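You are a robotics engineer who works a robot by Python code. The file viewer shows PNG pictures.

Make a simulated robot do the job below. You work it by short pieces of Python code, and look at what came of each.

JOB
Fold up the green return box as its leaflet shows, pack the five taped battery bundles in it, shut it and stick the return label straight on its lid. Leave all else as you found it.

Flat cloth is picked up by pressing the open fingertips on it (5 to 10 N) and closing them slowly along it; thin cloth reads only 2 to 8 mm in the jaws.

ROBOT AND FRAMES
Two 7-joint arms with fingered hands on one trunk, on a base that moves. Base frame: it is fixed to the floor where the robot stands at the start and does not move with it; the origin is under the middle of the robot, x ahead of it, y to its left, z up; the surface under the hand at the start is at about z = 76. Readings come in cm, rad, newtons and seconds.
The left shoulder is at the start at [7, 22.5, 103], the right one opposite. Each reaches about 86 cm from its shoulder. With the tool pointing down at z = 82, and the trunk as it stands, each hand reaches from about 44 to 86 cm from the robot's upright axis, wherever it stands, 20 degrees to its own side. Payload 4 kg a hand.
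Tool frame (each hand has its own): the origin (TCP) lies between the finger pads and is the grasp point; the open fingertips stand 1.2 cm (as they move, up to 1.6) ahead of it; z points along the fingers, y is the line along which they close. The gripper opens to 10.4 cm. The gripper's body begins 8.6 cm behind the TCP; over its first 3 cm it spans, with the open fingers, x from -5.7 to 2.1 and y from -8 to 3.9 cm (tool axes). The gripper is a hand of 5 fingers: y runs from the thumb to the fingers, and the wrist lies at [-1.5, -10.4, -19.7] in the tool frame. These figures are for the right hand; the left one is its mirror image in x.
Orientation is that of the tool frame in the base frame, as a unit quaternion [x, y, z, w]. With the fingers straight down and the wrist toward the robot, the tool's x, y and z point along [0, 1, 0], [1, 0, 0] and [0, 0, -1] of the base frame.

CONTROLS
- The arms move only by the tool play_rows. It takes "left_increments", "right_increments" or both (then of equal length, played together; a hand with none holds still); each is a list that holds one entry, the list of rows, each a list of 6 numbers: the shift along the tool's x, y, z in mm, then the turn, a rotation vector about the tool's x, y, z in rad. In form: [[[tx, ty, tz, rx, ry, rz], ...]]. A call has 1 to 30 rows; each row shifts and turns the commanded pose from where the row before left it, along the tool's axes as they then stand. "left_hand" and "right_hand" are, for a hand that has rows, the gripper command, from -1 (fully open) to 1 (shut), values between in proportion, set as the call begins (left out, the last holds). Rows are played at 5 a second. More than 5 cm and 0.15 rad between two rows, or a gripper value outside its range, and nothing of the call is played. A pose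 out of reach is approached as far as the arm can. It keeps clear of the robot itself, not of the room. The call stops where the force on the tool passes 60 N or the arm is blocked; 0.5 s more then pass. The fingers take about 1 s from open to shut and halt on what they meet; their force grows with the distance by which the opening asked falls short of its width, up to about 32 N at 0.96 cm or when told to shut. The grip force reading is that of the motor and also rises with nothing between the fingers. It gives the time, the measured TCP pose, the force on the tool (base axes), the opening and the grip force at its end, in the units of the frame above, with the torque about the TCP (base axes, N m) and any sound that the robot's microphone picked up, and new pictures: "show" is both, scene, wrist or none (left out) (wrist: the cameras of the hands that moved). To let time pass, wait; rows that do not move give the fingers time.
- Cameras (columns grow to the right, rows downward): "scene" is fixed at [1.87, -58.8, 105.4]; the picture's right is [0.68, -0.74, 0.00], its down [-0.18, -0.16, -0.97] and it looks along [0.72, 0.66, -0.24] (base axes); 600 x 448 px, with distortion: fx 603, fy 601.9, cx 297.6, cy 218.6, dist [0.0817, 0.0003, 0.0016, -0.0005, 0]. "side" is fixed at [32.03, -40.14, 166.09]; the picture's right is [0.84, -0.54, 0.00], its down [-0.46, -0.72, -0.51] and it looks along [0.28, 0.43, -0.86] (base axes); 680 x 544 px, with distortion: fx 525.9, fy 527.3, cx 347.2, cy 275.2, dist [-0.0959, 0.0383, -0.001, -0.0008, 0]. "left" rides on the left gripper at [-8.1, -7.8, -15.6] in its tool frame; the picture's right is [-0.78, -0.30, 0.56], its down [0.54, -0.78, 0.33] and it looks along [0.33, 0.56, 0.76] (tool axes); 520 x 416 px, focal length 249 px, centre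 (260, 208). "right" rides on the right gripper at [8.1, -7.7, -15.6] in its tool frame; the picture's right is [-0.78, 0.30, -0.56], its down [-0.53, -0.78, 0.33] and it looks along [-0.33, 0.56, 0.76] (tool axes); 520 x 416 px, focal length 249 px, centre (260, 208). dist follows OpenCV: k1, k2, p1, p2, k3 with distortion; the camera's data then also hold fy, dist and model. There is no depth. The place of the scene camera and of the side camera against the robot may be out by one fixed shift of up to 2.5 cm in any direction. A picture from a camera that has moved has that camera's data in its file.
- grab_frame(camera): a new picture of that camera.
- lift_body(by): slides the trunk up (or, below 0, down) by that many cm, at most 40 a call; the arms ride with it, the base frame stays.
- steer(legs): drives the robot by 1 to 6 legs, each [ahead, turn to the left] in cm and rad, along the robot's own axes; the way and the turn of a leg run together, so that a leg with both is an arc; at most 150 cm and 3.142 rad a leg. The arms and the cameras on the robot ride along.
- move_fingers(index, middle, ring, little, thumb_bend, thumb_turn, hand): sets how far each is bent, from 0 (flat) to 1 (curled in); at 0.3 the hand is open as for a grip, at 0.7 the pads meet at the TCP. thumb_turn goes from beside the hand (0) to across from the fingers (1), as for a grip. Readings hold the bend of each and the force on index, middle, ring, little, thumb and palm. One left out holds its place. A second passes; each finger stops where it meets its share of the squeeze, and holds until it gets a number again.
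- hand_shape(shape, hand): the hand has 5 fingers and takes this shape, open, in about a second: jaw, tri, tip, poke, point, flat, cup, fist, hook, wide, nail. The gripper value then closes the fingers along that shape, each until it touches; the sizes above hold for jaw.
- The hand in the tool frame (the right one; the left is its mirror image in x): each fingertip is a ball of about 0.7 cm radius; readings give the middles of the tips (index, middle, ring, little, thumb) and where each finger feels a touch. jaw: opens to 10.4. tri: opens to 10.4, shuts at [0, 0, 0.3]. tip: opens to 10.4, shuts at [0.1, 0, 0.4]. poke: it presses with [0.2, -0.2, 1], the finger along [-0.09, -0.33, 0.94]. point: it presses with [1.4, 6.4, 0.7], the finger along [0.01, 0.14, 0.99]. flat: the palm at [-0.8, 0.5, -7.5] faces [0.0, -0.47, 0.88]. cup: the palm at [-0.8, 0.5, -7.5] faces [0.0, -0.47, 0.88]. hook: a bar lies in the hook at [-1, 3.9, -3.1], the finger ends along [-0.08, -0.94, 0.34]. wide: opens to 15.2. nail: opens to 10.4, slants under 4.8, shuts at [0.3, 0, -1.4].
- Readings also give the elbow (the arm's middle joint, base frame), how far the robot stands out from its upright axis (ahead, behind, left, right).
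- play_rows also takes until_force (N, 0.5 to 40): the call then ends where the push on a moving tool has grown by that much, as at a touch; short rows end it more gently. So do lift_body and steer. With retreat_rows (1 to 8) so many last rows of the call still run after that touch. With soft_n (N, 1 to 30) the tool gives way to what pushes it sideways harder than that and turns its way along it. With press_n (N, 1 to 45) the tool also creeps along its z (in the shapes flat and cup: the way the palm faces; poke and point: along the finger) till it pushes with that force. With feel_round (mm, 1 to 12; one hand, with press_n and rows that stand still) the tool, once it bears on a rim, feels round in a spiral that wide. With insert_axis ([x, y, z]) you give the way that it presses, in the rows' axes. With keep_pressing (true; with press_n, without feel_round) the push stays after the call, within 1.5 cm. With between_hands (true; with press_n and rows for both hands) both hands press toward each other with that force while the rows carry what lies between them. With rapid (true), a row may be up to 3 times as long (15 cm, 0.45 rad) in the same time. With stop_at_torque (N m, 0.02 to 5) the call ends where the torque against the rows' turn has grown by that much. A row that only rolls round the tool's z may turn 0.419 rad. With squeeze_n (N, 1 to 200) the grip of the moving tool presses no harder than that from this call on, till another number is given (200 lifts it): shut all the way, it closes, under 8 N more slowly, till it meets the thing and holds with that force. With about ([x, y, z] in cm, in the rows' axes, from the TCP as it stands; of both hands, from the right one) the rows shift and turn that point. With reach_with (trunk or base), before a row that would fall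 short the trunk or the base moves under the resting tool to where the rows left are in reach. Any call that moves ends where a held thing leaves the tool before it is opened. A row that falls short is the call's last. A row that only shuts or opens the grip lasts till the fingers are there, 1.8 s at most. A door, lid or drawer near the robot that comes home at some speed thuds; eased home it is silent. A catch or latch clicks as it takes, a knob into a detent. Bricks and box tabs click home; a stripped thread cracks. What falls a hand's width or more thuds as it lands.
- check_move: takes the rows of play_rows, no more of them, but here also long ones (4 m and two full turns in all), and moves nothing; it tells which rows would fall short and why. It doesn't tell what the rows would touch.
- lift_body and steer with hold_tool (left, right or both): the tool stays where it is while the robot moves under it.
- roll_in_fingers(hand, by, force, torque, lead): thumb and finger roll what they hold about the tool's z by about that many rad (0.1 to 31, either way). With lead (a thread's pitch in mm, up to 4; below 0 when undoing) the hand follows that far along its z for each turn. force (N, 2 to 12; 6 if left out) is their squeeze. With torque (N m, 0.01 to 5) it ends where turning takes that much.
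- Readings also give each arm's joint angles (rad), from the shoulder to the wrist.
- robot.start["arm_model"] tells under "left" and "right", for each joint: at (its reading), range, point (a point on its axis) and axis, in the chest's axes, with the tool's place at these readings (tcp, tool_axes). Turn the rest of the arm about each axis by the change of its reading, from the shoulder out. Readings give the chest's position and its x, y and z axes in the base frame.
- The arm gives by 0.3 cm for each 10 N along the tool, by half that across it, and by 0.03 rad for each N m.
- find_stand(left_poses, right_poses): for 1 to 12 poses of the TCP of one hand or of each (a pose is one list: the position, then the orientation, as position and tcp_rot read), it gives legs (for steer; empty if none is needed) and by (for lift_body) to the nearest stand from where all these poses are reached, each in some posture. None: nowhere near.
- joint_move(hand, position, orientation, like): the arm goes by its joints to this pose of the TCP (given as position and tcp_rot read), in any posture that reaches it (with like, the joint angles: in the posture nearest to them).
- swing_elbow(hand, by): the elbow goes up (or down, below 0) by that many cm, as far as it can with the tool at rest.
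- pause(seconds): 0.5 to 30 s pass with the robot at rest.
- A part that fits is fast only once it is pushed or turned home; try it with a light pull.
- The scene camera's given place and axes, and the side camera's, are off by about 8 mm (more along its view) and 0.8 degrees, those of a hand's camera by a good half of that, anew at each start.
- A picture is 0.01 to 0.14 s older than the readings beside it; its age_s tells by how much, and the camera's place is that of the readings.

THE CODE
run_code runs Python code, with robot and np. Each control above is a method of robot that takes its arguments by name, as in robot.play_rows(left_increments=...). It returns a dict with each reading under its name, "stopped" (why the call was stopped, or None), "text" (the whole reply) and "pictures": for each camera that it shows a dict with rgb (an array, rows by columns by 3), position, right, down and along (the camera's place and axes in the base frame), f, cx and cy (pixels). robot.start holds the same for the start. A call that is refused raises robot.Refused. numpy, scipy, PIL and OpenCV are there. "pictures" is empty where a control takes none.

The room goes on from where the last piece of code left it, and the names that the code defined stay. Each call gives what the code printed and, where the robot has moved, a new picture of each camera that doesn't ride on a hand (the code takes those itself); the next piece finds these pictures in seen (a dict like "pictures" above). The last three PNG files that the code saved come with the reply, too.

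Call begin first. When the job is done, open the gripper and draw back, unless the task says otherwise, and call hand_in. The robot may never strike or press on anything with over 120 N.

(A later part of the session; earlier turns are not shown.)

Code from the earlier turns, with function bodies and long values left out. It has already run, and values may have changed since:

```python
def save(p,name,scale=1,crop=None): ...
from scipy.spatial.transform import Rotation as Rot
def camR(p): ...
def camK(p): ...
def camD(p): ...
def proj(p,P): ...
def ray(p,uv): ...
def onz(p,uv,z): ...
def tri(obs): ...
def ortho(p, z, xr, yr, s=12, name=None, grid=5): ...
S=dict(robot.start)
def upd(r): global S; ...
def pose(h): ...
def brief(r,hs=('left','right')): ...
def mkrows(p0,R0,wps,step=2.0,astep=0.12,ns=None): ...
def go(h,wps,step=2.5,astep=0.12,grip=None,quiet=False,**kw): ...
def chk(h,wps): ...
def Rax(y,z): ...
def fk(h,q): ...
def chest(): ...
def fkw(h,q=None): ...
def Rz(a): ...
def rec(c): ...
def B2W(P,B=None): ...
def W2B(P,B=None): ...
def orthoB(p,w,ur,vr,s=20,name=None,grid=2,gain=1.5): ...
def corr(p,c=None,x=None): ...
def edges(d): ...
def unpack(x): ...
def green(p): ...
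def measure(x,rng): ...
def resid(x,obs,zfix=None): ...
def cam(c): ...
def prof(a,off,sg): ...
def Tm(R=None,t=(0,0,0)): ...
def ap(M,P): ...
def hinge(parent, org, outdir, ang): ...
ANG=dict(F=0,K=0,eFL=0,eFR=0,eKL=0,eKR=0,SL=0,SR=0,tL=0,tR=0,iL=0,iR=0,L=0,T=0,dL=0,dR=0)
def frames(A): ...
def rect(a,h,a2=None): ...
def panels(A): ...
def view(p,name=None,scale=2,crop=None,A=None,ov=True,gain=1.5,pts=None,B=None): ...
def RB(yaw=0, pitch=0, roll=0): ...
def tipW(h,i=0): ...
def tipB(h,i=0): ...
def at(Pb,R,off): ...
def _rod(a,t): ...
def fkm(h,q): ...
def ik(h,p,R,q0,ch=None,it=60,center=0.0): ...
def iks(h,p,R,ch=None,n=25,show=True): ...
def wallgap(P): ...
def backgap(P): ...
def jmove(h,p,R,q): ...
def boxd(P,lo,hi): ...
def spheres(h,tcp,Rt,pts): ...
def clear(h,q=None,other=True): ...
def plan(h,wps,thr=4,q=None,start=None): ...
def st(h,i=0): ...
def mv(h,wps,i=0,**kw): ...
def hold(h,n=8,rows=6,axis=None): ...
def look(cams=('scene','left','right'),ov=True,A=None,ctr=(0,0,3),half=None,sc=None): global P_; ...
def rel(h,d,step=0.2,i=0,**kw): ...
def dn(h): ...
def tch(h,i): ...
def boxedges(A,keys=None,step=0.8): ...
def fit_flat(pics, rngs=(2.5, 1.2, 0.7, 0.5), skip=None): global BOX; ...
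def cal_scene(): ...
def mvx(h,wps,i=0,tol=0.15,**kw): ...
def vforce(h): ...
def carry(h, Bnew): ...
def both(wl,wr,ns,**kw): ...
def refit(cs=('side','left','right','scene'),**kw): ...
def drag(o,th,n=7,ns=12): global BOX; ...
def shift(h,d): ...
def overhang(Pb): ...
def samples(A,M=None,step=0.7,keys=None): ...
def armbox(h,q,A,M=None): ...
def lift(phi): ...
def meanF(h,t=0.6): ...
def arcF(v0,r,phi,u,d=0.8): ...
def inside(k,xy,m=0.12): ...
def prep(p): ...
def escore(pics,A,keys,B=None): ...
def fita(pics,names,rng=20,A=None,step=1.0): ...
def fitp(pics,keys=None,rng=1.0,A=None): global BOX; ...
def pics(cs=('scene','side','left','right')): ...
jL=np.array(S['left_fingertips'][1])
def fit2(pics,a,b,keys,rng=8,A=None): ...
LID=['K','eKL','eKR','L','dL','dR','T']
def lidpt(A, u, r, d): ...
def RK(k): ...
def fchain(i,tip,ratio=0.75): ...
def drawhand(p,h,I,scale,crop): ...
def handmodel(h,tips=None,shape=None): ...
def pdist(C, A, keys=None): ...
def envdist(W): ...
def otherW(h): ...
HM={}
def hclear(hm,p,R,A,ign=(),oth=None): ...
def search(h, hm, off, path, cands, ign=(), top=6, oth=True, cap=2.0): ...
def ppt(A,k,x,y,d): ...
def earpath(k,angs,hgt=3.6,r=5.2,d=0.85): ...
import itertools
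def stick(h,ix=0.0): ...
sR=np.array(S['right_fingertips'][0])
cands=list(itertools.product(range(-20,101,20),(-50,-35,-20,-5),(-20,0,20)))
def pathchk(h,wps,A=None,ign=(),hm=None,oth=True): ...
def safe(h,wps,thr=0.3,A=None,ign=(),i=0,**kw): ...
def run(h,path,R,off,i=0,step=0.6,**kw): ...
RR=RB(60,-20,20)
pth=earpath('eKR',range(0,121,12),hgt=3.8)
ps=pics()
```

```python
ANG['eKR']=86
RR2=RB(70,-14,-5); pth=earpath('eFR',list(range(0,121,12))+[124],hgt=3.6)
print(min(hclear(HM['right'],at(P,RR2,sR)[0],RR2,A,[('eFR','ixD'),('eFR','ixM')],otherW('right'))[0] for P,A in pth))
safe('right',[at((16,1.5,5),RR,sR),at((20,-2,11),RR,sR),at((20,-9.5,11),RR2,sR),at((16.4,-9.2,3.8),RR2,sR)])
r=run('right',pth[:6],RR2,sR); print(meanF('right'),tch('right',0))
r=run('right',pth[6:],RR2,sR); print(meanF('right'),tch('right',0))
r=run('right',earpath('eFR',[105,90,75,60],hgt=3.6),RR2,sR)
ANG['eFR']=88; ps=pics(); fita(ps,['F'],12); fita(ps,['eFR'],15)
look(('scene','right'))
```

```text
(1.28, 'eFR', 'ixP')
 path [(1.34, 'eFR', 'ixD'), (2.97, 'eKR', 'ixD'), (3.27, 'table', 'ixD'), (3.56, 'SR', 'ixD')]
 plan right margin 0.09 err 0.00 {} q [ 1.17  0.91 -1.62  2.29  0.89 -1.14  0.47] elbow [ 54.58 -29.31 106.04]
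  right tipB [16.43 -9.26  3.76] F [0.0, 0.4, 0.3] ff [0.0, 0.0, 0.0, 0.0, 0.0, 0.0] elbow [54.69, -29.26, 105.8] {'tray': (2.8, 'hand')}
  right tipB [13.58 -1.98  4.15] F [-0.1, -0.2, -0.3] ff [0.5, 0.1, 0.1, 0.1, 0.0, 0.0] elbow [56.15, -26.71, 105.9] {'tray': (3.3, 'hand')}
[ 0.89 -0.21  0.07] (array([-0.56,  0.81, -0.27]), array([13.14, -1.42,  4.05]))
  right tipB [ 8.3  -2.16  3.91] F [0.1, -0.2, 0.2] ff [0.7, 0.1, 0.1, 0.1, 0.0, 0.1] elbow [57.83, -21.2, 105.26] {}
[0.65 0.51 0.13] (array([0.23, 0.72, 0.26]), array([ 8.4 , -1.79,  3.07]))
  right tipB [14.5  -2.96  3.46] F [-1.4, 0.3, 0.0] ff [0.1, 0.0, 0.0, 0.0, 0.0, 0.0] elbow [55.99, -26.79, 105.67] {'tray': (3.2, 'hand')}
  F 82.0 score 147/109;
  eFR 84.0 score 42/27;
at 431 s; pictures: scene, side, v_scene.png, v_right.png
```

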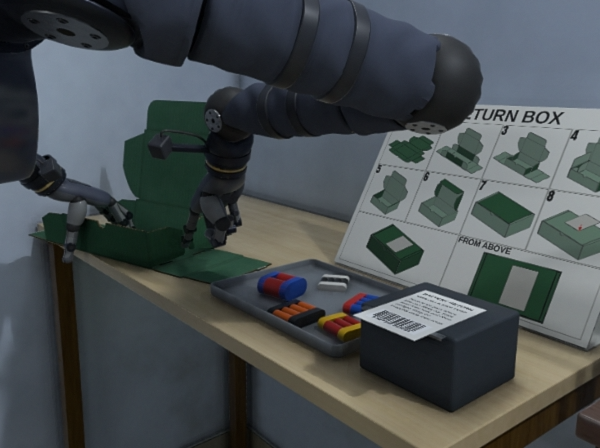

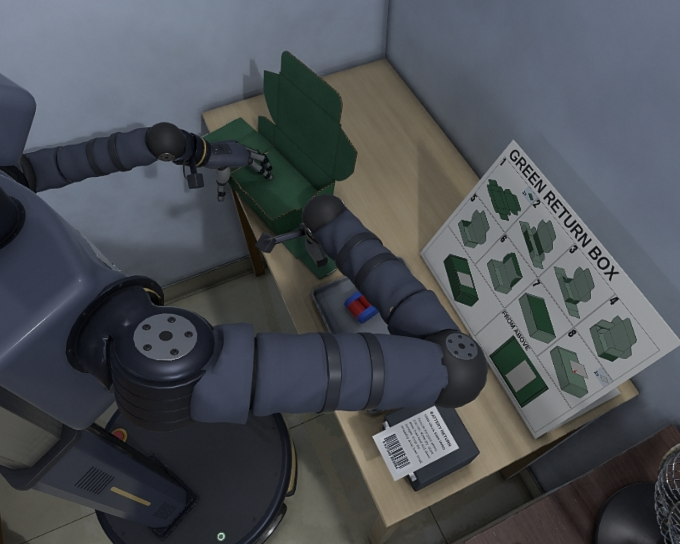

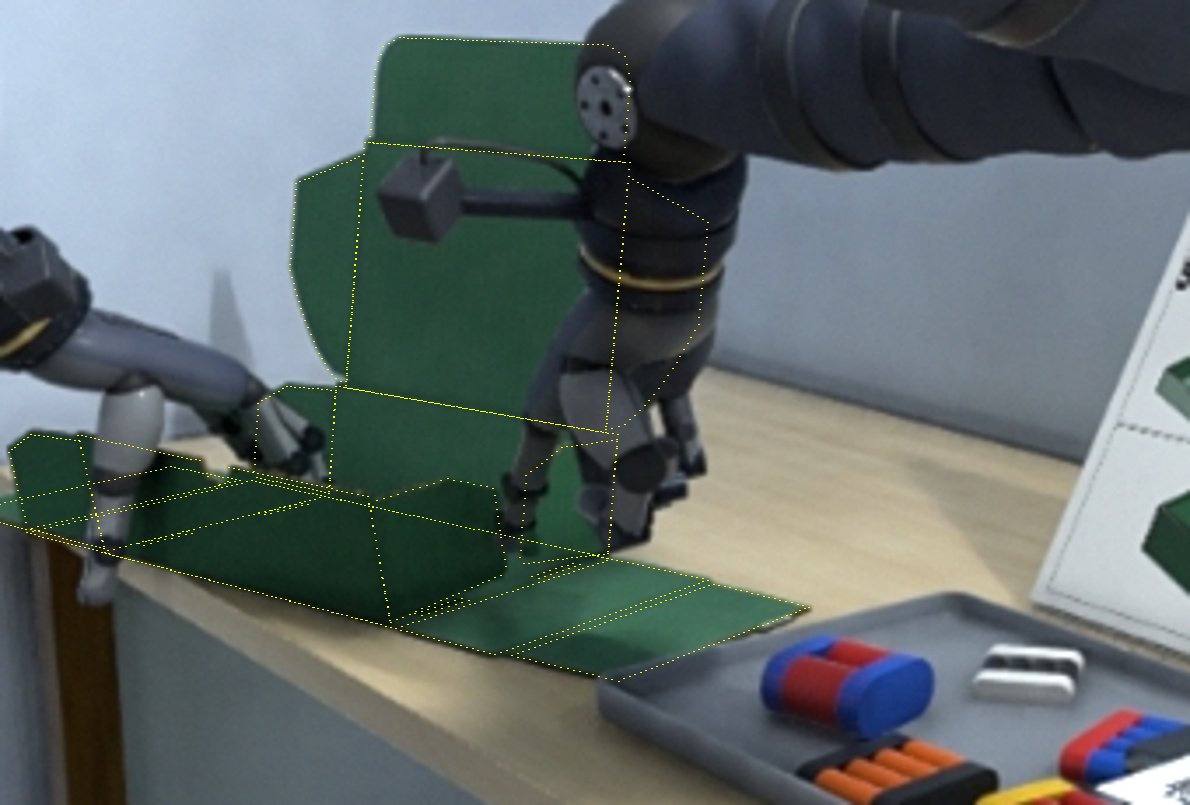

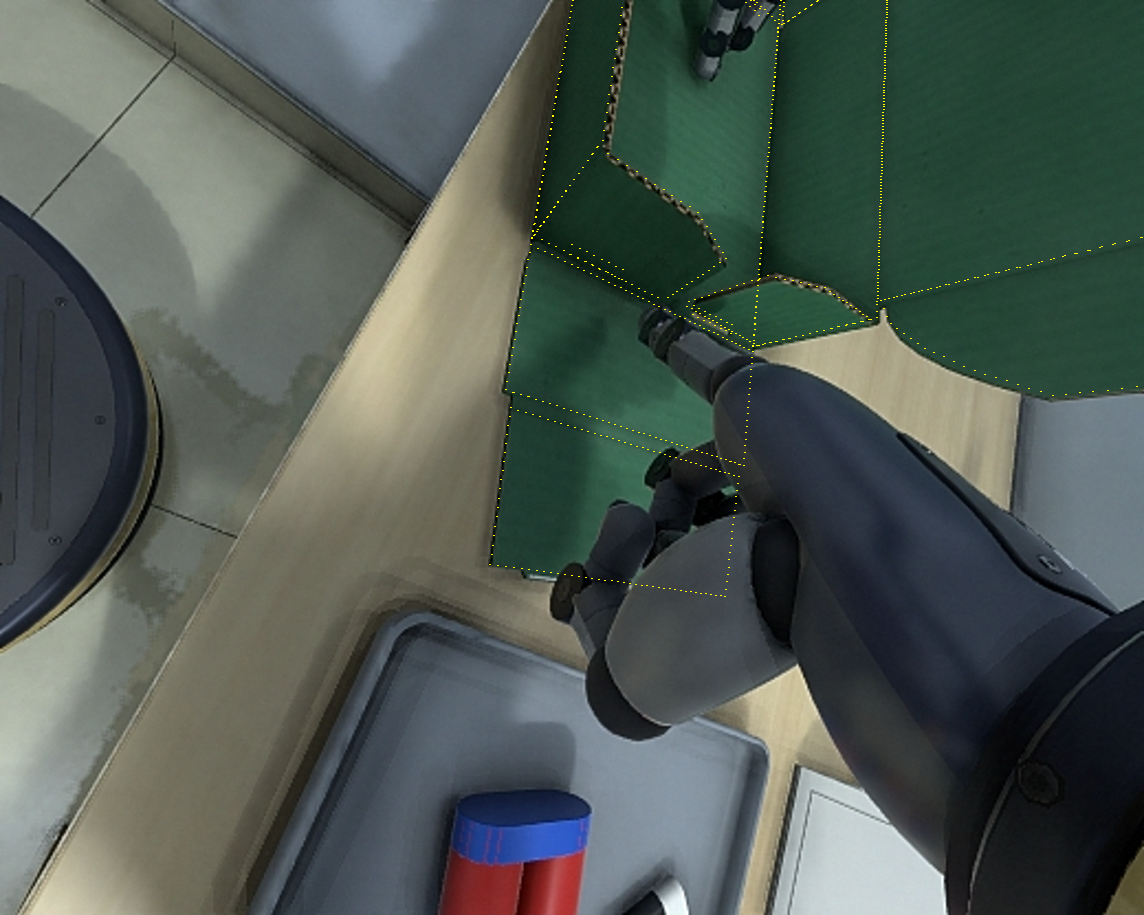

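```python
HM['left']=handmodel('left')
safe('right',[at((17,-3,6),RR2,sR),at((20,-4,15),RB(40,-15,0),sR)],thr=0.2)
r=rel('left',(0,-0.5,9.5),i=1,step=1.2)
r=mv('left',[at((-12,-3,14),RB(-15,0),jL)],i=1)
sL,HM['left']=stick('left')
r=upd(robot.hand_shape(shape='jaw',hand='right')); r=upd(robot.pause(seconds=1.5)); jR=np.array(S['right_fingertips'][1]); HM['right']=handmodel('right'); print(jR)
ps=pics(); fitp(ps,rng=0.3)
cands=list(itertools.product(range(-80,41,20),(-50,-35,-20,-5),(-30,-15,0,15)))
for k in('eFL','eKL'):
    print(k); search('left',HM['left'],sL,earpath(k,range(0,125,15),hgt=3.7),cands,ign=[(k,'ixD')],top=6,oth=False)
```

```text
path [(3.08, 'eFR', 'ixD'), (3.63, 'SR', 'ixD'), (3.8, 'table', 'ixD'), (4.27, 'tR', 'ixD')]
 plan right margin 0.11 err 0.00 {} q [ 1.36  0.94 -1.39  2.4   1.18 -1.45  0.98] elbow [ 55.36 -29.91 110.48]
  right tipB [19.92 -4.1  15.06] F [-0.5, -0.6, 0.2] ff [0.0, 0.1, 0.0, 0.0, 0.0, 0.0] elbow [55.34, -29.53, 110.94] {}
  left tipB [-4.82  0.66  8.73] F [-0.3, 0.4, 0.4] ff [0.0, 0.1, 0.1, 0.0, 0.1, 0.0] elbow [17.44, 54.56, 93.3] {}
  left tipB [-12.01  -3.01  13.97] F [0.0, 0.9, -0.3] ff [0.0, 0.0, 0.1, 0.1, 0.0, 0.0] elbow [13.42, 58.99, 99.21] {}
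left [[-1.24, 9.76, -2.56], [0.86, -0.36, -4.66], [2.51, -0.66, -5.46], [3.69, -0.82, -6.18], [-0.68, -0.25, -4.14]]
[-1.11  5.94  0.47]
  pose [60.56 33.82] 0.1158 moved [ 0.03  0.04 -0.05] score 1318
eFL
   ((-20, -5, -30), (0.42, 'eFL', 'ixM'), 0.8, 0.0, 2.8)
   ((-20, -5, -15), (0.33, 'eFL', 'ixM'), 0.62, 0.0, 5.8)
   ((0, -20, -30), (0.33, 'eFL', 'ixM'), 0.67, 0.0, 5.1)
   ((-40, -5, 0), (0.31, 'eFL', 'ixM'), 0.69, 0.0, 4.7)
   ((-60, -5, 15), (0.3, 'eFL', 'ixM'), 0.75, 0.0, 3.8)
   ((40, -35, -30), (0.25, 'eFL', 'ixM'), 0.44, 0.0, 7.2)
eKL
   ((-60, -35, 0), (-0.29, 'eKL', 'ixM'), 0.44, 0.0, 5.1)
   ((-40, -35, 0), (-0.34, 'eKL', 'ixM'), 0.42, 0.0, 5.4)
   ((-80, -35, 0), (-0.35, 'dL', 'palm'), 0.44, 0.0, 5.5)
   ((0, -50, -15), (0.03, 'eKL', 'ixM'), 0.21, 0.0, 3.6)
   ((-20, -35, 0), (-0.39, 'eKL', 'ixM'), 0.4, 0.0, 4.9)
   ((0, -35, -15), (-0.41, 'eKL', 'ixM'), 0.41, 0.0, 4.0)
at 445 s; pictures: scene, side
```

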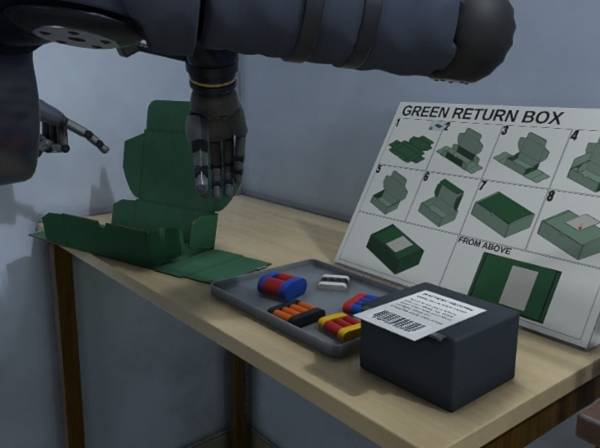

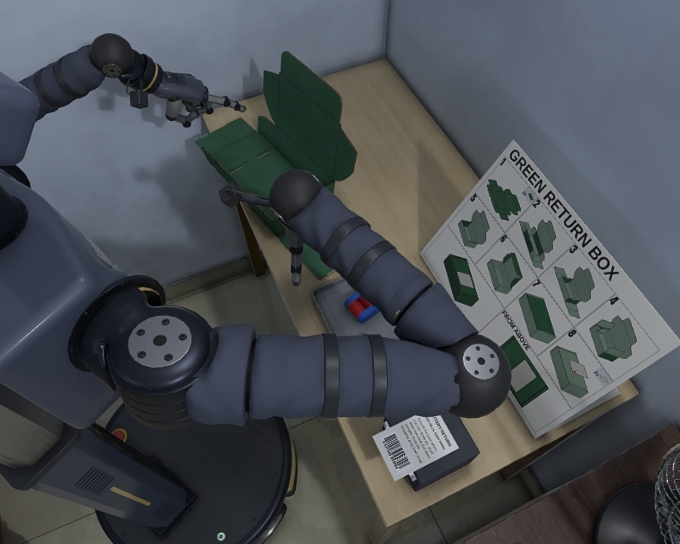

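```python
def astride(h,u,yaw,n=14,v=0.3,pitch=1,thr=0.2):
    off=np.array(S[h+'_fingertips'][1]); R=RB(yaw,pitch); HM[h]=handmodel(h)
    safe(h,[at((u,v,13),R,off),at((u,v,1.8),R,off)],thr=thr,i=1)
    rel(h,(0,0,-1.6),i=1,until_force=3); hold(h,n,rows=6,axis=(0,0,-1))
astride('right',4.5,12)
cands=list(itertools.product(range(-80,1,20),(-45,-35,-25),(-15,-5,5)))
search('left',HM['left'],sL,earpath('eKL',range(0,125,15),hgt=4.0),cands,ign=[('eKL','ixD'),('eKL','ixM')],top=6,cap=0.8)
RL=RB(-35,-10,-5); pth=earpath('eFL',list(range(0,121,12))+[125],hgt=3.6)
print(min(hclear(HM['left'],at(P,RL,sL)[0],RL,A,[('eFL','ixD'),('eFL','ixM')],otherW('left'))[0] for P,A in pth))
plan('left',[at((-17,-10.5,12),RL,sL)]+[at(P,RL,sL) for P,A in pth])
```

```text
path [(0.88, 'other', 'cam'), (1.09, 'base', 'midD'), (1.27, 'table', 'midD'), (1.53, 'F', 'thenar')]
 plan right margin 0.15 err 0.00 {'other': (0.0, 'cam')} q [ 1.2   0.14 -1.71  1.76  0.51 -1.56  1.73] elbow [ 57.11  -4.93 102.21]
  right tipB [4.47 0.12 1.53] F [-0.1, 0.1, -0.6] ff [0.0, 0.0, 0.1, 0.0, 0.0, 0.0] elbow [56.69, -5.14, 102.2] {}
  ! stopped in row 8 (right hand): the force on the tool changed by as much as was asked; the commanded pose now lies on the row's line, as far along as the tool got ["stopped in row 8 (right hand): the force on the tool changed by as much as was asked; the commanded pose now lies on the row's line, as far along as the tool got"]
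  right tipB [4.46 0.16 0.55] F [0.7, -0.3, 0.1] ff [0.0, 0.9, 0.0, 0.0, 0.0, 0.0] elbow [56.62, -4.89, 101.4] {}
hold None
  right tipB [ 2.79 -0.08  0.74] F [-3.3, -1.7, 13.8] ff [0.1, 14.2, 0.0, 0.1, 0.1, 0.0] elbow [56.56, -4.55, 101.17] {'table': (3.9, 'hand')}
   ((-60, -25, 5), (1.6, 'eKL', 'ixP'), 0.56, 0.0, 3.5)
   ((-40, -25, 5), (1.5, 'eKL', 'ixP'), 0.56, 0.0, 4.9)
   ((-60, -35, 5), (1.49, 'eKL', 'ixP'), 0.48, 0.0, 5.8)
   ((0, -25, -15), (1.56, 'eKL', 'ixP'), 0.55, 0.0, 5.1)
   ((-20, -25, -5), (1.54, 'eKL', 'ixP'), 0.52, 0.0, 4.8)
   ((-20, -25, 5), (1.37, 'eKL', 'ixP'), 0.53, 0.0, 4.8)
(1.0, 'eFL', 'ixP')
 plan left margin 0.39 err 0.00 {'wall': (3.2, 'wrist')} q [ 0.46  0.94 -0.53  1.82  1.26 -1.29 -0.32] elbow [13.23 57.7  97.22]
at 454 s; pictures: scene, side
```

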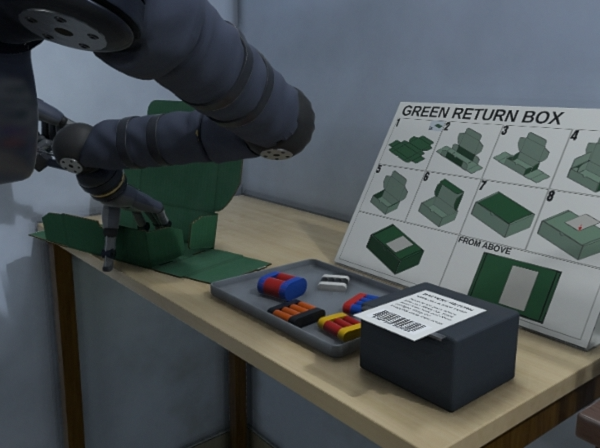

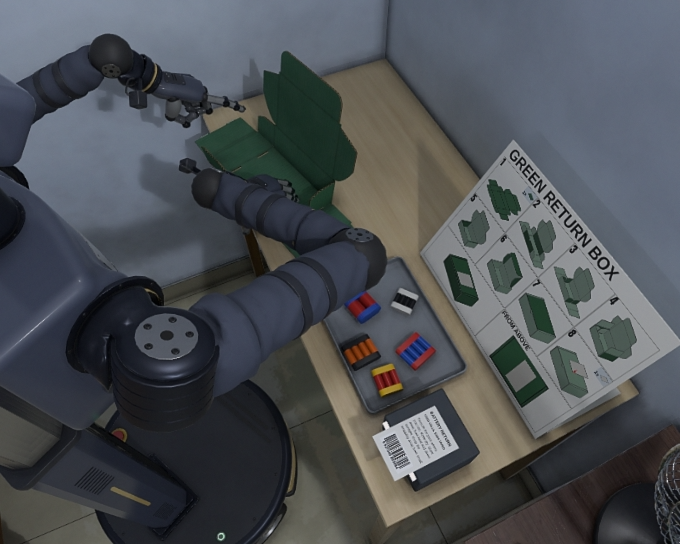

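```python
RL=RB(-30,-12,-6)
print(min(hclear(HM['left'],at(P,RL,sL)[0],RL,A,[('eFL','ixD'),('eFL','ixM')],otherW('left'))[0] for P,A in pth))
safe('left',[at((-16.5,-10.5,12),RL,sL),at((-16.2,-9.8,3.8),RL,sL)])
r=run('left',pth[:6],RL,sL); print(meanF('left'),tch('left',0))
r=run('left',pth[6:],RL,sL); print(meanF('left'),tch('left',0))
r=run('left',earpath('eFL',[105,90,75,60],hgt=3.6),RL,sL)
ANG['eFL']=88; ps=pics(); fita(ps,['F'],12); fita(ps,['eFL'],15)
look(('scene','left'))
```

```text
(0.93, 'eFL', 'ixP')
 path [(1.25, 'eFL', 'ixD'), (3.91, 'SL', 'ixD'), (4.38, 'tL', 'ixD'), (4.64, 'iL', 'ixD')]
 plan left margin 0.38 err 0.00 {} q [ 0.16  1.24 -0.36  1.89  1.46 -1.13 -0.38] elbow [  5.1   60.02 103.65]
  left tipB [-16.48  -9.79   3.8 ] F [0.1, 0.0, 0.6] ff [0.0, 0.0, 0.0, 0.0, 0.0, 0.0] elbow [5.61, 59.96, 103.31] {}
  left tipB [-14.27  -2.93   4.33] F [0.1, 0.3, 1.1] ff [0.7, 0.0, 0.1, 0.0, 0.0, 0.0] elbow [11.69, 58.53, 98.55] {}
[-0.53 -0.46 -0.18] (array([-0.42,  0.84, -0.1 ]), array([-13.77,  -1.68,   4.65]))
  left tipB [-7.44 -2.91  5.07] F [0.4, -0.1, -0.1] ff [0.8, 0.0, 0.1, 0.0, 0.0, 0.0] elbow [13.27, 57.75, 97.15] {}
[-0.16  0.84  0.36] (array([-0.76,  0.13,  0.04]), array([-9.46, -3.99,  3.3 ]))
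  left tipB [-14.52  -3.69   3.9 ] F [-0.1, -0.6, -0.4] ff [0.1, 0.0, 0.1, 0.0, 0.1, 0.0] elbow [11.35, 58.73, 99.11] {}
  F 81.0 score 90/62;
  eFL 89.0 score 34/24;
at 469 s; pictures: scene, side, v_scene.png, v_left.png
```

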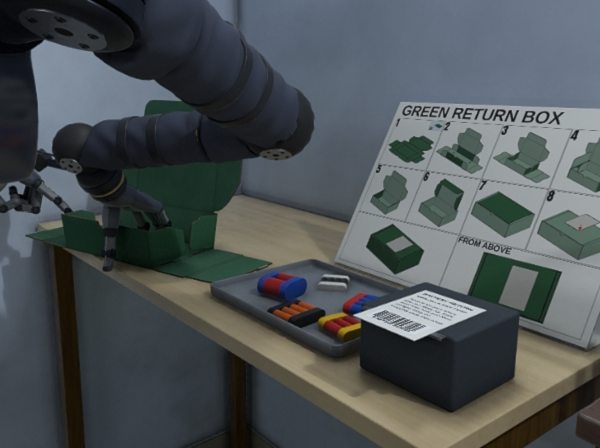

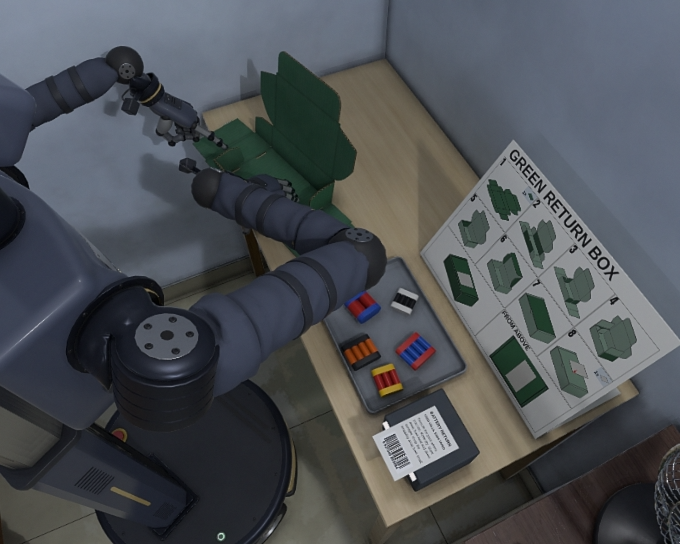

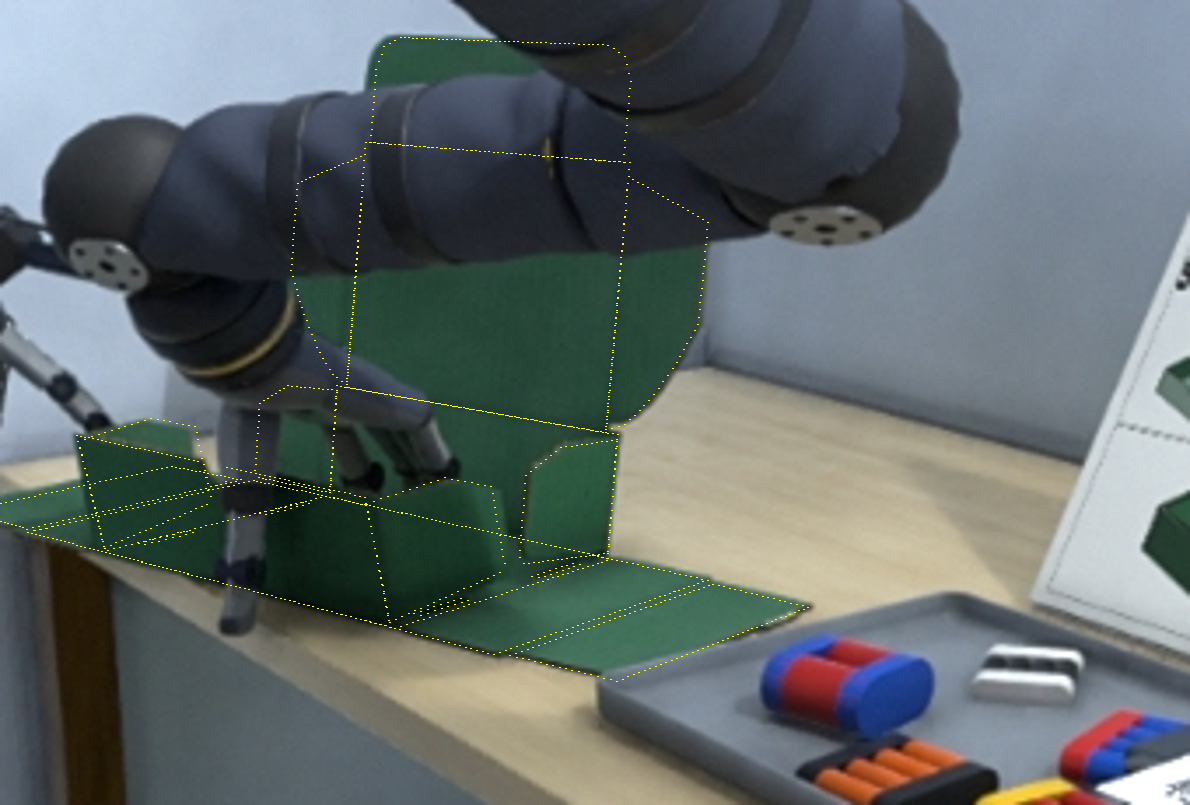

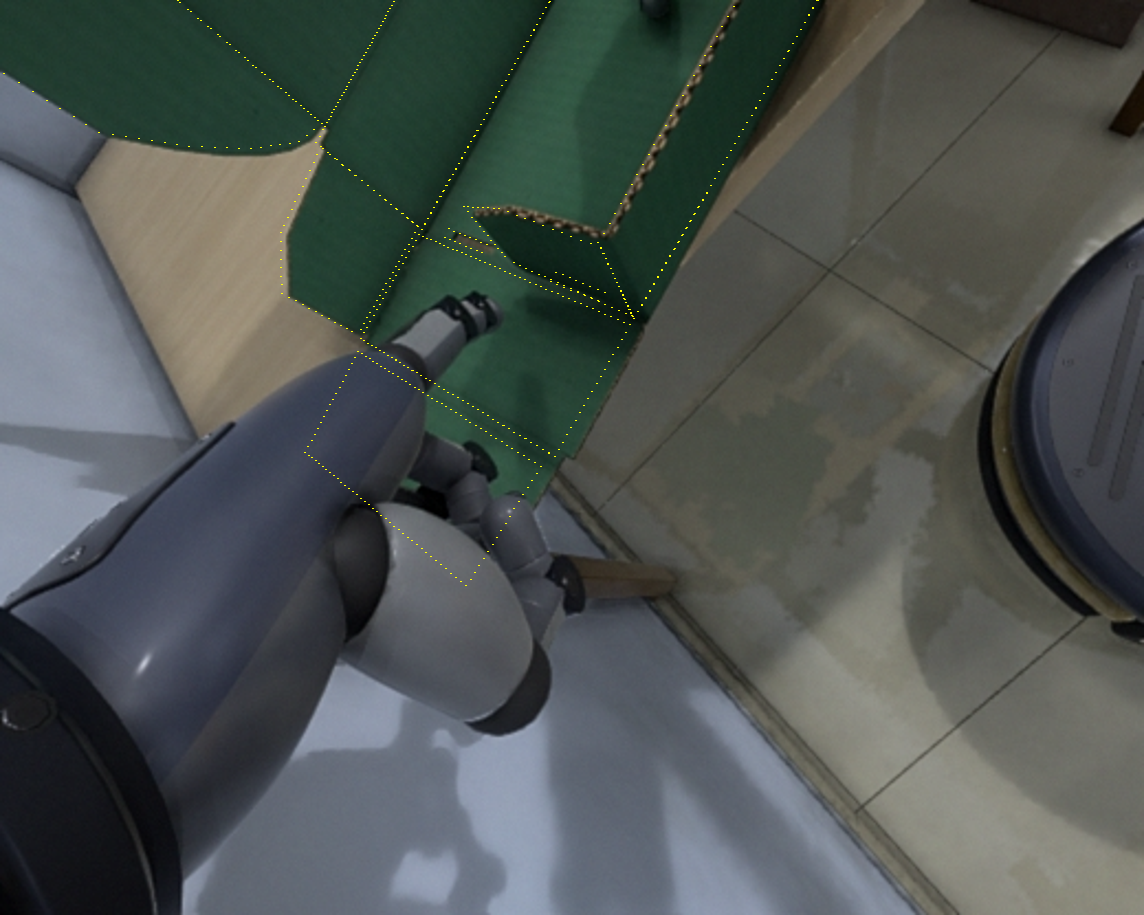

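```python
RL2=RB(-35,-32,2); pth=earpath('eKL',list(range(0,121,12))+[125],hgt=4.0,r=5.3,d=0.95)
print(min(hclear(HM['left'],at(P,RL2,sL)[0],RL2,A,[('eKL','ixD'),('eKL','ixM')],otherW('left'))[0] for P,A in pth))
w=[at((-16.5,-2,6),RL,sL),at((-19,3,9),RL2,sL),at((-19.3,9.5,7.5),RL2,sL),at((-18.8,10.6,4.2),RL2,sL),at((-16.6,10.2,4.0),RL2,sL)]
print(pathchk('left',w)); plan('left',w+[at(P,RL2,sL) for P,A in pth]); print(chk('left',w))
```

```text
(1.49, 'eKL', 'ixP')
 path [(1.26, 'eKL', 'ixM'), (1.4, 'dL', 'palm'), (2.18, 'wall', 'wrist'), (3.25, 'eFL', 'ixD')]
1.26
 plan left margin 0.23 err 0.00 {'wall': (1.6, 'wrist')} q [ 0.91  0.64 -0.8   1.54  1.01 -1.75 -0.23] elbow [26.84 54.77 98.96]
every row is in reach
left fingertips at the last pose, as now bent (base frame): [[68.7, 51.6, 80.6], [63.1, 56.7, 87.8], [64.0, 58.0, 88.7], [64.8, 59.0, 89.4], [62.2, 55.4, 87.1]]
at 469 s; pictures: scene, side
```

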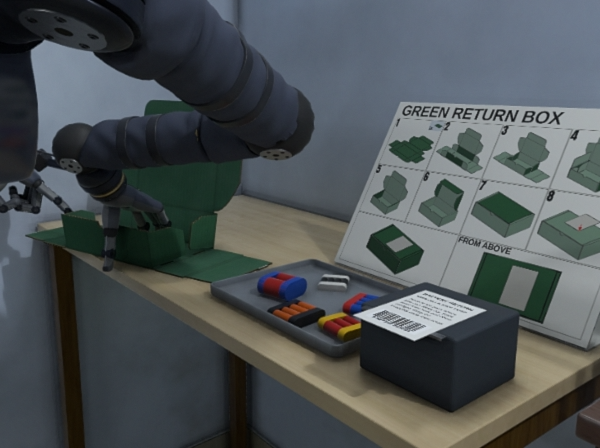

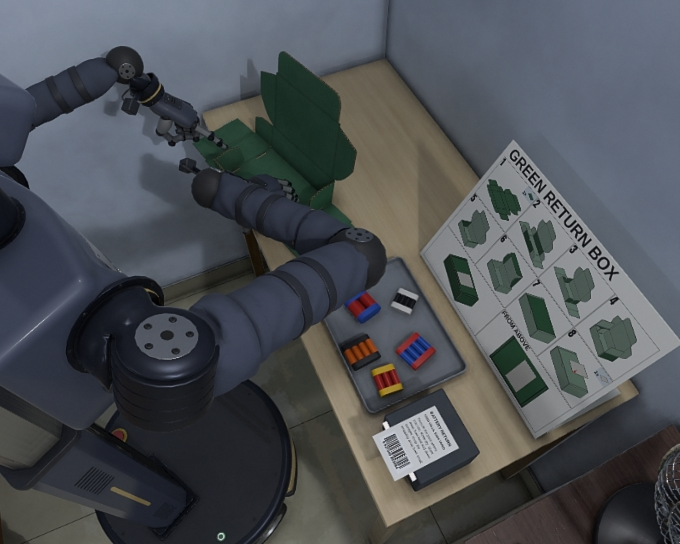

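```python
RL2=RB(-27,-31,2)
print(min(hclear(HM['left'],at(P,RL2,sL)[0],RL2,A,[('eKL','ixD'),('eKL','ixM')],otherW('left'))[0] for P,A in pth))
w=[at((-16.5,-2,6),RL,sL),at((-18.6,3,9),RL2,sL),at((-19.0,9.5,7.5),RL2,sL),at((-18.8,10.6,4.4),RL2,sL),at((-16.7,10.3,4.1),RL2,sL)]
safe('left',w,until_force=5,step=1.0)
r=run('left',pth[:6],RL2,sL); print(meanF('left'),tch('left',0))
r=run('left',pth[6:],RL2,sL); print(meanF('left'),tch('left',0))
r=run('left',earpath('eKL',[105,90,75,60],hgt=4.0),RL2,sL)
ANG['eKL']=88; ps=pics(); fit2(ps,'K','L',LID,6); fita(ps,['eKL','eFL'],15)
look(('scene','left'))
```

```text
(1.45, 'eKL', 'ixP')
 path [(1.35, 'eKL', 'ixM'), (1.39, 'dL', 'palm'), (3.25, 'eFL', 'ixD'), (3.28, 'wall', 'wrist')]
 plan left margin 0.23 err 0.00 {} q [ 1.06  0.55 -0.81  1.08  0.97 -1.63 -0.39] elbow [ 30.9   53.51 101.61]
  left tipB [-16.7   10.14   4.31] F [0.5, -0.5, -0.6] ff [0.0, 0.0, 0.1, 0.0, 0.0, 0.0] elbow [31.02, 53.54, 101.26] {}
  left tipB [-13.92   4.41   5.02] F [2.4, 0.4, 0.3] ff [1.5, 0.0, 0.1, 0.0, 0.1, 0.1] elbow [25.4, 56.26, 99.27] {}
[-0.16  0.3   0.27] (array([-0.7 , -0.88, -0.34]), array([-14.76,   3.78,   5.53]))
  left tipB [-9.68  1.61  4.16] F [-0.8, 0.7, -0.1] ff [0.5, 0.0, 0.0, 0.0, 0.0, 0.0] elbow [25.98, 54.99, 98.36] {}
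[-0.71 -0.53 -0.18] (array([-0.63,  0.66, -0.12]), array([-7.12,  3.1 ,  4.45]))
  left tipB [-14.58   3.45   4.53] F [0.1, -1.5, 0.5] ff [0.1, 0.0, 0.0, 0.1, 0.0, 0.1] elbow [25.26, 56.15, 99.11] {}
  K 81.0 L -3.0 score 331
  eKL 92.0 score 44/30;  eFL 90.0 score 30/26;
at 490 s; pictures: scene, side, v_scene.png, v_left.png
```

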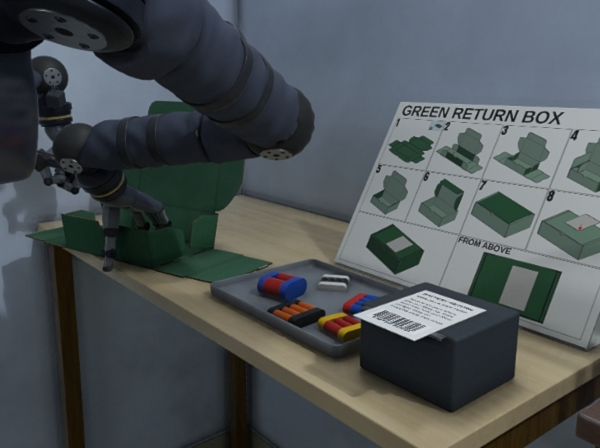

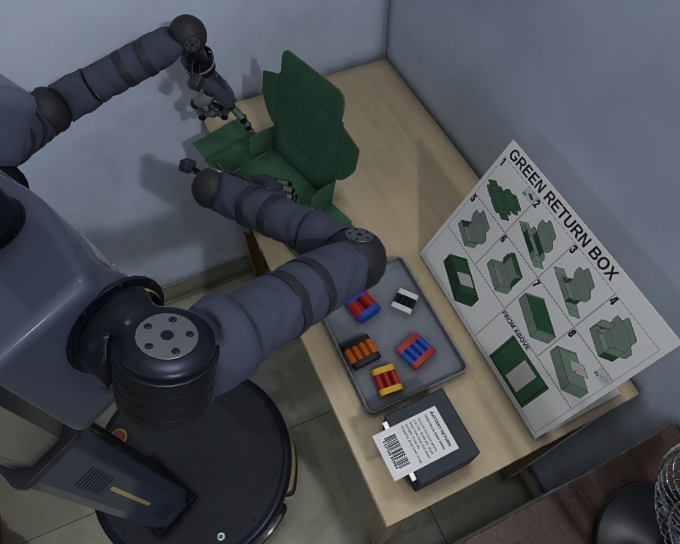

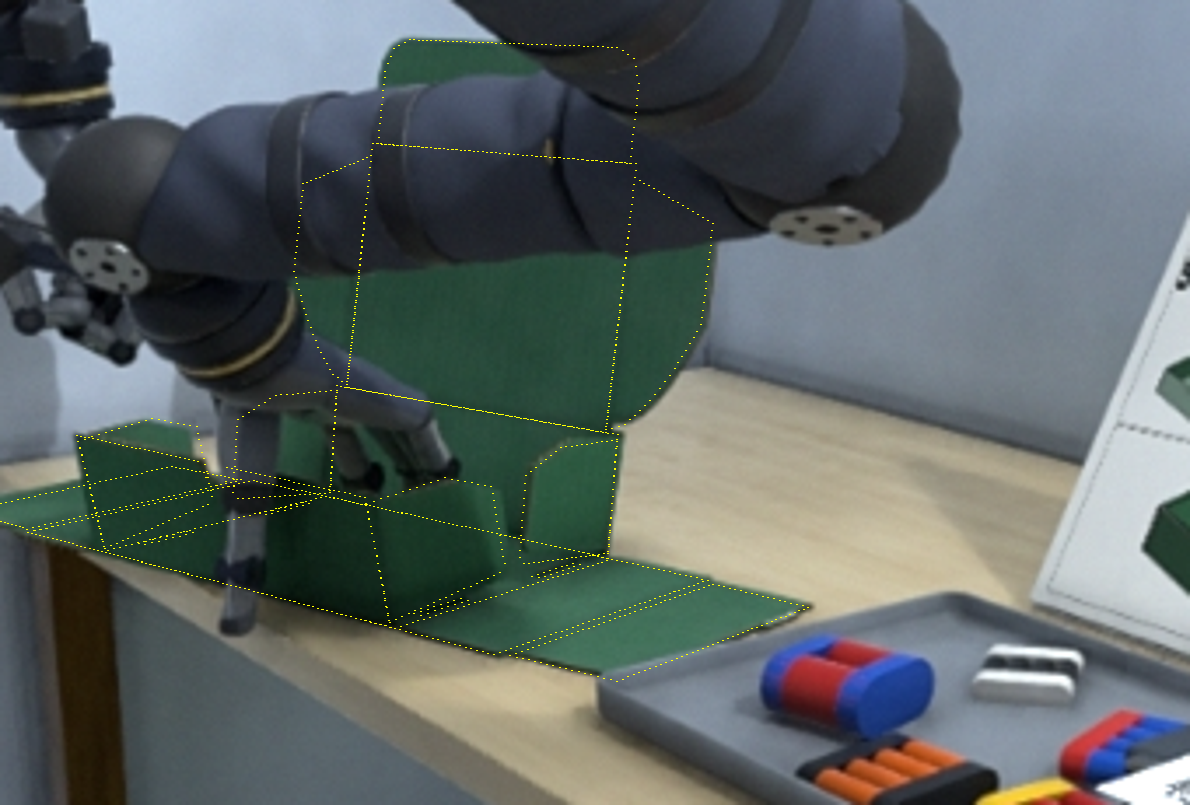

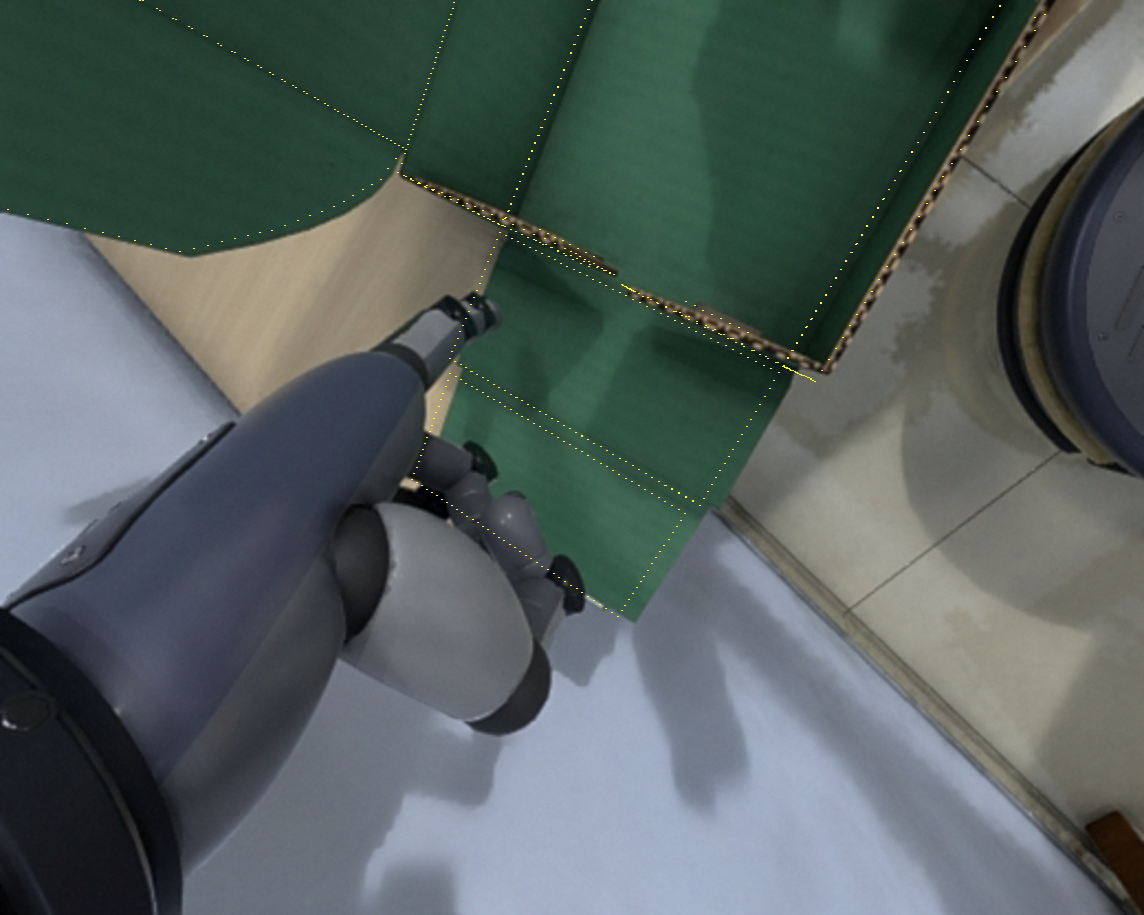

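```python
safe('left',[at((-17,0,7),RL2,sL),at((-18,-8,9),RB(-5,-5,0),sL)],thr=0.2)
r=rel('right',(0,0,3),i=1,step=1)
off=np.array(S['right_fingertips'][1]); R=RB(8,1)
safe('right',[at((1,0.2,2),R,off)],i=1); rel('right',(0,0,-1.8),i=1,until_force=3); hold('right',22,rows=6,axis=(0,0,-1))
ps=pics(); fitp(ps,rng=0.6); fita(ps,['F'],6)
print([(u,round(float(overhang(np.array([u,-7.14,0]))),1)) for u in(-11,-14,-16.5,-19,-22,16)])
def sidepath(n,angs,v,r=5.2,d=0.85,A=None):
    A=A or ANG; s=1 if n=='R' else -1
    return [(ppt(dict(A,**{'S'+n:a}),'S'+n,-s*v,r,d),dict(A,**{'S'+n:a})) for a in angs]
pth=sidepath('L',range(0,91,15),-5.7,r=5.5); print([p for p,_ in pth])
cands=list(itertools.product((-25,-10,5),(5,15,25,33),(-15,0,15)))
o=search('left',HM['left'],sL,pth,cands,ign=[('SL','ixD'),('SL','ixM'),('table','ixD'),('tL','ixD'),('eFL','ixD'),('F','ixD')],top=8)
```

```text
path [(3.33, 'eKL', 'ixD'), (4.22, 'SL', 'ixD'), (4.4, 'table', 'ixD'), (4.75, 'eFL', 'ixD')]
 plan left margin 0.25 err 0.00 {} q [-0.07  1.48 -0.25  2.21  1.05 -0.86  0.48] elbow [  2.56  61.1  110.84]
  left tipB [-17.95  -8.13   9.17] F [0.5, 0.0, -0.7] ff [0.0, 0.0, 0.1, 0.0, 0.1, 0.0] elbow [2.72, 60.9, 110.94] {}
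  right tipB [4.45 0.3  2.44] F [1.5, 0.0, -0.4] ff [0.0, 0.0, 0.0, 0.0, 0.0, 0.1] elbow [57.03, -4.7, 102.22] {}
 path [(1.25, 'base', 'midD'), (1.43, 'table', 'midD'), (1.61, 'F', 'thenar'), (4.24, 'eKR', 'litM')]
 plan right margin 0.41 err 0.00 {} q [ 1.17  0.01 -1.67  1.6   0.51 -1.6   1.74] elbow [ 55.32  -0.76 101.55]
  right tipB [0.99 0.13 2.06] F [0.0, 0.1, 0.2] ff [0.0, 0.1, 0.0, 0.0, 0.1, 0.0] elbow [55.55, -0.78, 101.9] {}
  ! stopped in row 9 (right hand): the force on the tool changed by as much as was asked; the commanded pose now lies on the row's line, as far along as the tool got ["stopped in row 9 (right hand): the force on the tool changed by as much as was asked; the commanded pose now lies on the row's line, as far along as the tool got"]
  right tipB [1.03 0.35 0.56] F [0.2, 0.5, 2.1] ff [0.0, 1.9, 0.1, 0.0, 0.1, 0.1] elbow [55.24, -0.96, 100.81] {}
hold None
  right tipB [-0.83 -0.08  0.69] F [-3.8, -3.0, 21.4] ff [0.0, 21.4, 0.0, 0.1, 0.0, 0.0] elbow [55.06, -0.48, 100.53] {'table': (3.6, 'hand')}
  pose [60.41 33.62] 0.1378 moved [-0.15 -0.2   0.33] score 985
  F 83.0 score 114/103;
[(-11, 1.7), (-14, 2.6), (-16.5, 3.2), (-19, 3.9), (-22, 4.8), (16, -5.7)]
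[array([-16.78,  -5.7 ,  -0.93]), array([-16.81,  -5.7 ,   0.52]), array([-16.47,  -5.7 ,   1.93]), array([-15.77,  -5.7 ,   3.21]), array([-14.77,  -5.7 ,   4.26]), array([-13.52,  -5.7 ,   5.01]), array([-12.13,  -5.7 ,   5.42])]
   ((5, 33, -15), (0.13, 'tL', 'ixM'), 0.44, 0.0, 20.9)
   ((5, 33, 0), (0.1, 'tL', 'ixM'), 0.4, 0.0, 21.7)
   ((-10, 33, 15), (0.04, 'tL', 'ixM'), 0.48, 0.0, 15.7)
   ((5, 33, 15), (0.06, 'tL', 'ixM'), 0.38, 0.0, 21.8)
   ((-10, 33, 0), (-0.02, 'tL', 'ixM'), 0.52, 0.0, 14.4)
   ((-10, 33, -15), (-0.08, 'tL', 'ixM'), 0.56, 0.0, 13.0)
   ((5, 25, -15), (-0.09, 'tL', 'ixM'), 0.35, 0.0, 18.1)
   ((-10, 25, 15), (-0.14, 'tL', 'ixM'), 0.37, 0.0, 14.0)
at 498 s; pictures: scene, side
```

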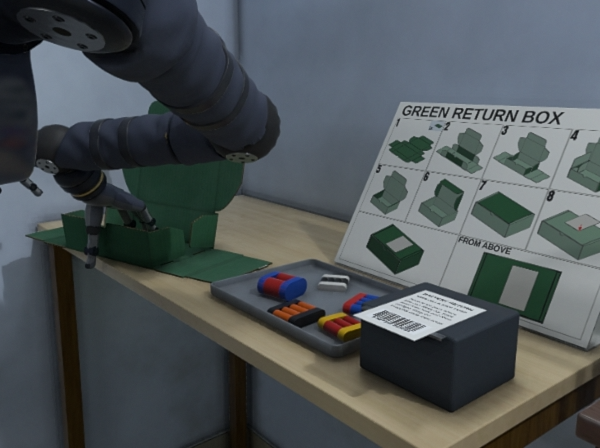

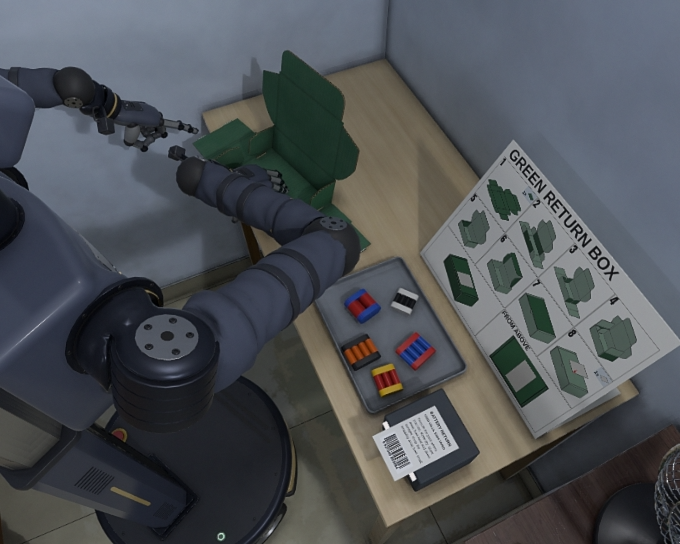

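```python
RL=RB(-6,24,0); pth=sidepath('L',range(0,91,10),-5.0,r=9.3)
print(min(hclear(HM['left'],at(P,RL,sL)[0],RL,A,[('*','ixD'),('*','ixM')],otherW('left'))[0] for P,A in pth))
w=[at((-20.5,-10.5,3),RL,sL),at((-20.6,-10,-1.9),RL,sL),at((-20.6,-5.2,-1.9),RL,sL)]
safe('left',w,thr=0.1,step=1.2)
r=run('left',pth[:4],RL,sL); print(meanF('left'),tch('left',0))
r=run('left',pth[4:7],RL,sL); print(meanF('left'),tch('left',0))
look(('scene','left'),A=pth[6][1])
```

```text
(1.18, 'iL', 'ixP')
 path [(0.17, 'iL', 'ixM'), (1.66, 'tL', 'ixM'), (1.83, 'table', 'ixD'), (2.3, 'SL', 'ixM')]
 plan left margin 0.32 err 0.00 {} q [-0.02  1.2  -0.78  1.75 -1.15 -0.23  2.22] elbow [  2.8   58.35 101.35]
  left tipB [-20.78  -5.49  -2.  ] F [0.3, 0.2, 0.3] ff [0.1, 0.1, 0.0, 0.1, 0.1, 0.0] elbow [2.71, 58.36, 100.78] {}
  left tipB [-20.3   -4.83   4.05] F [0.9, 0.5, -1.1] ff [1.1, 0.1, 0.0, 0.0, 0.0, 0.0] elbow [3.18, 60.38, 105.9] {}
[-0.67 -0.35 -1.11] (array([-0.63, -1.31, -1.88]), array([-20.4 ,  -6.71,   5.81]))
  left tipB [-17.17  -4.92   8.26] F [-0.3, 0.8, -0.3] ff [1.1, 0.0, 0.0, 0.0, 0.0, 0.0] elbow [3.57, 60.73, 108.22] {}
[-0.37 -0.7   0.3 ] (array([-0.83, -0.81, -1.71]), array([-16.86,  -6.9 ,   7.9 ]))
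at 510 s; pictures: scene, side, v_scene.png, v_left.png
```

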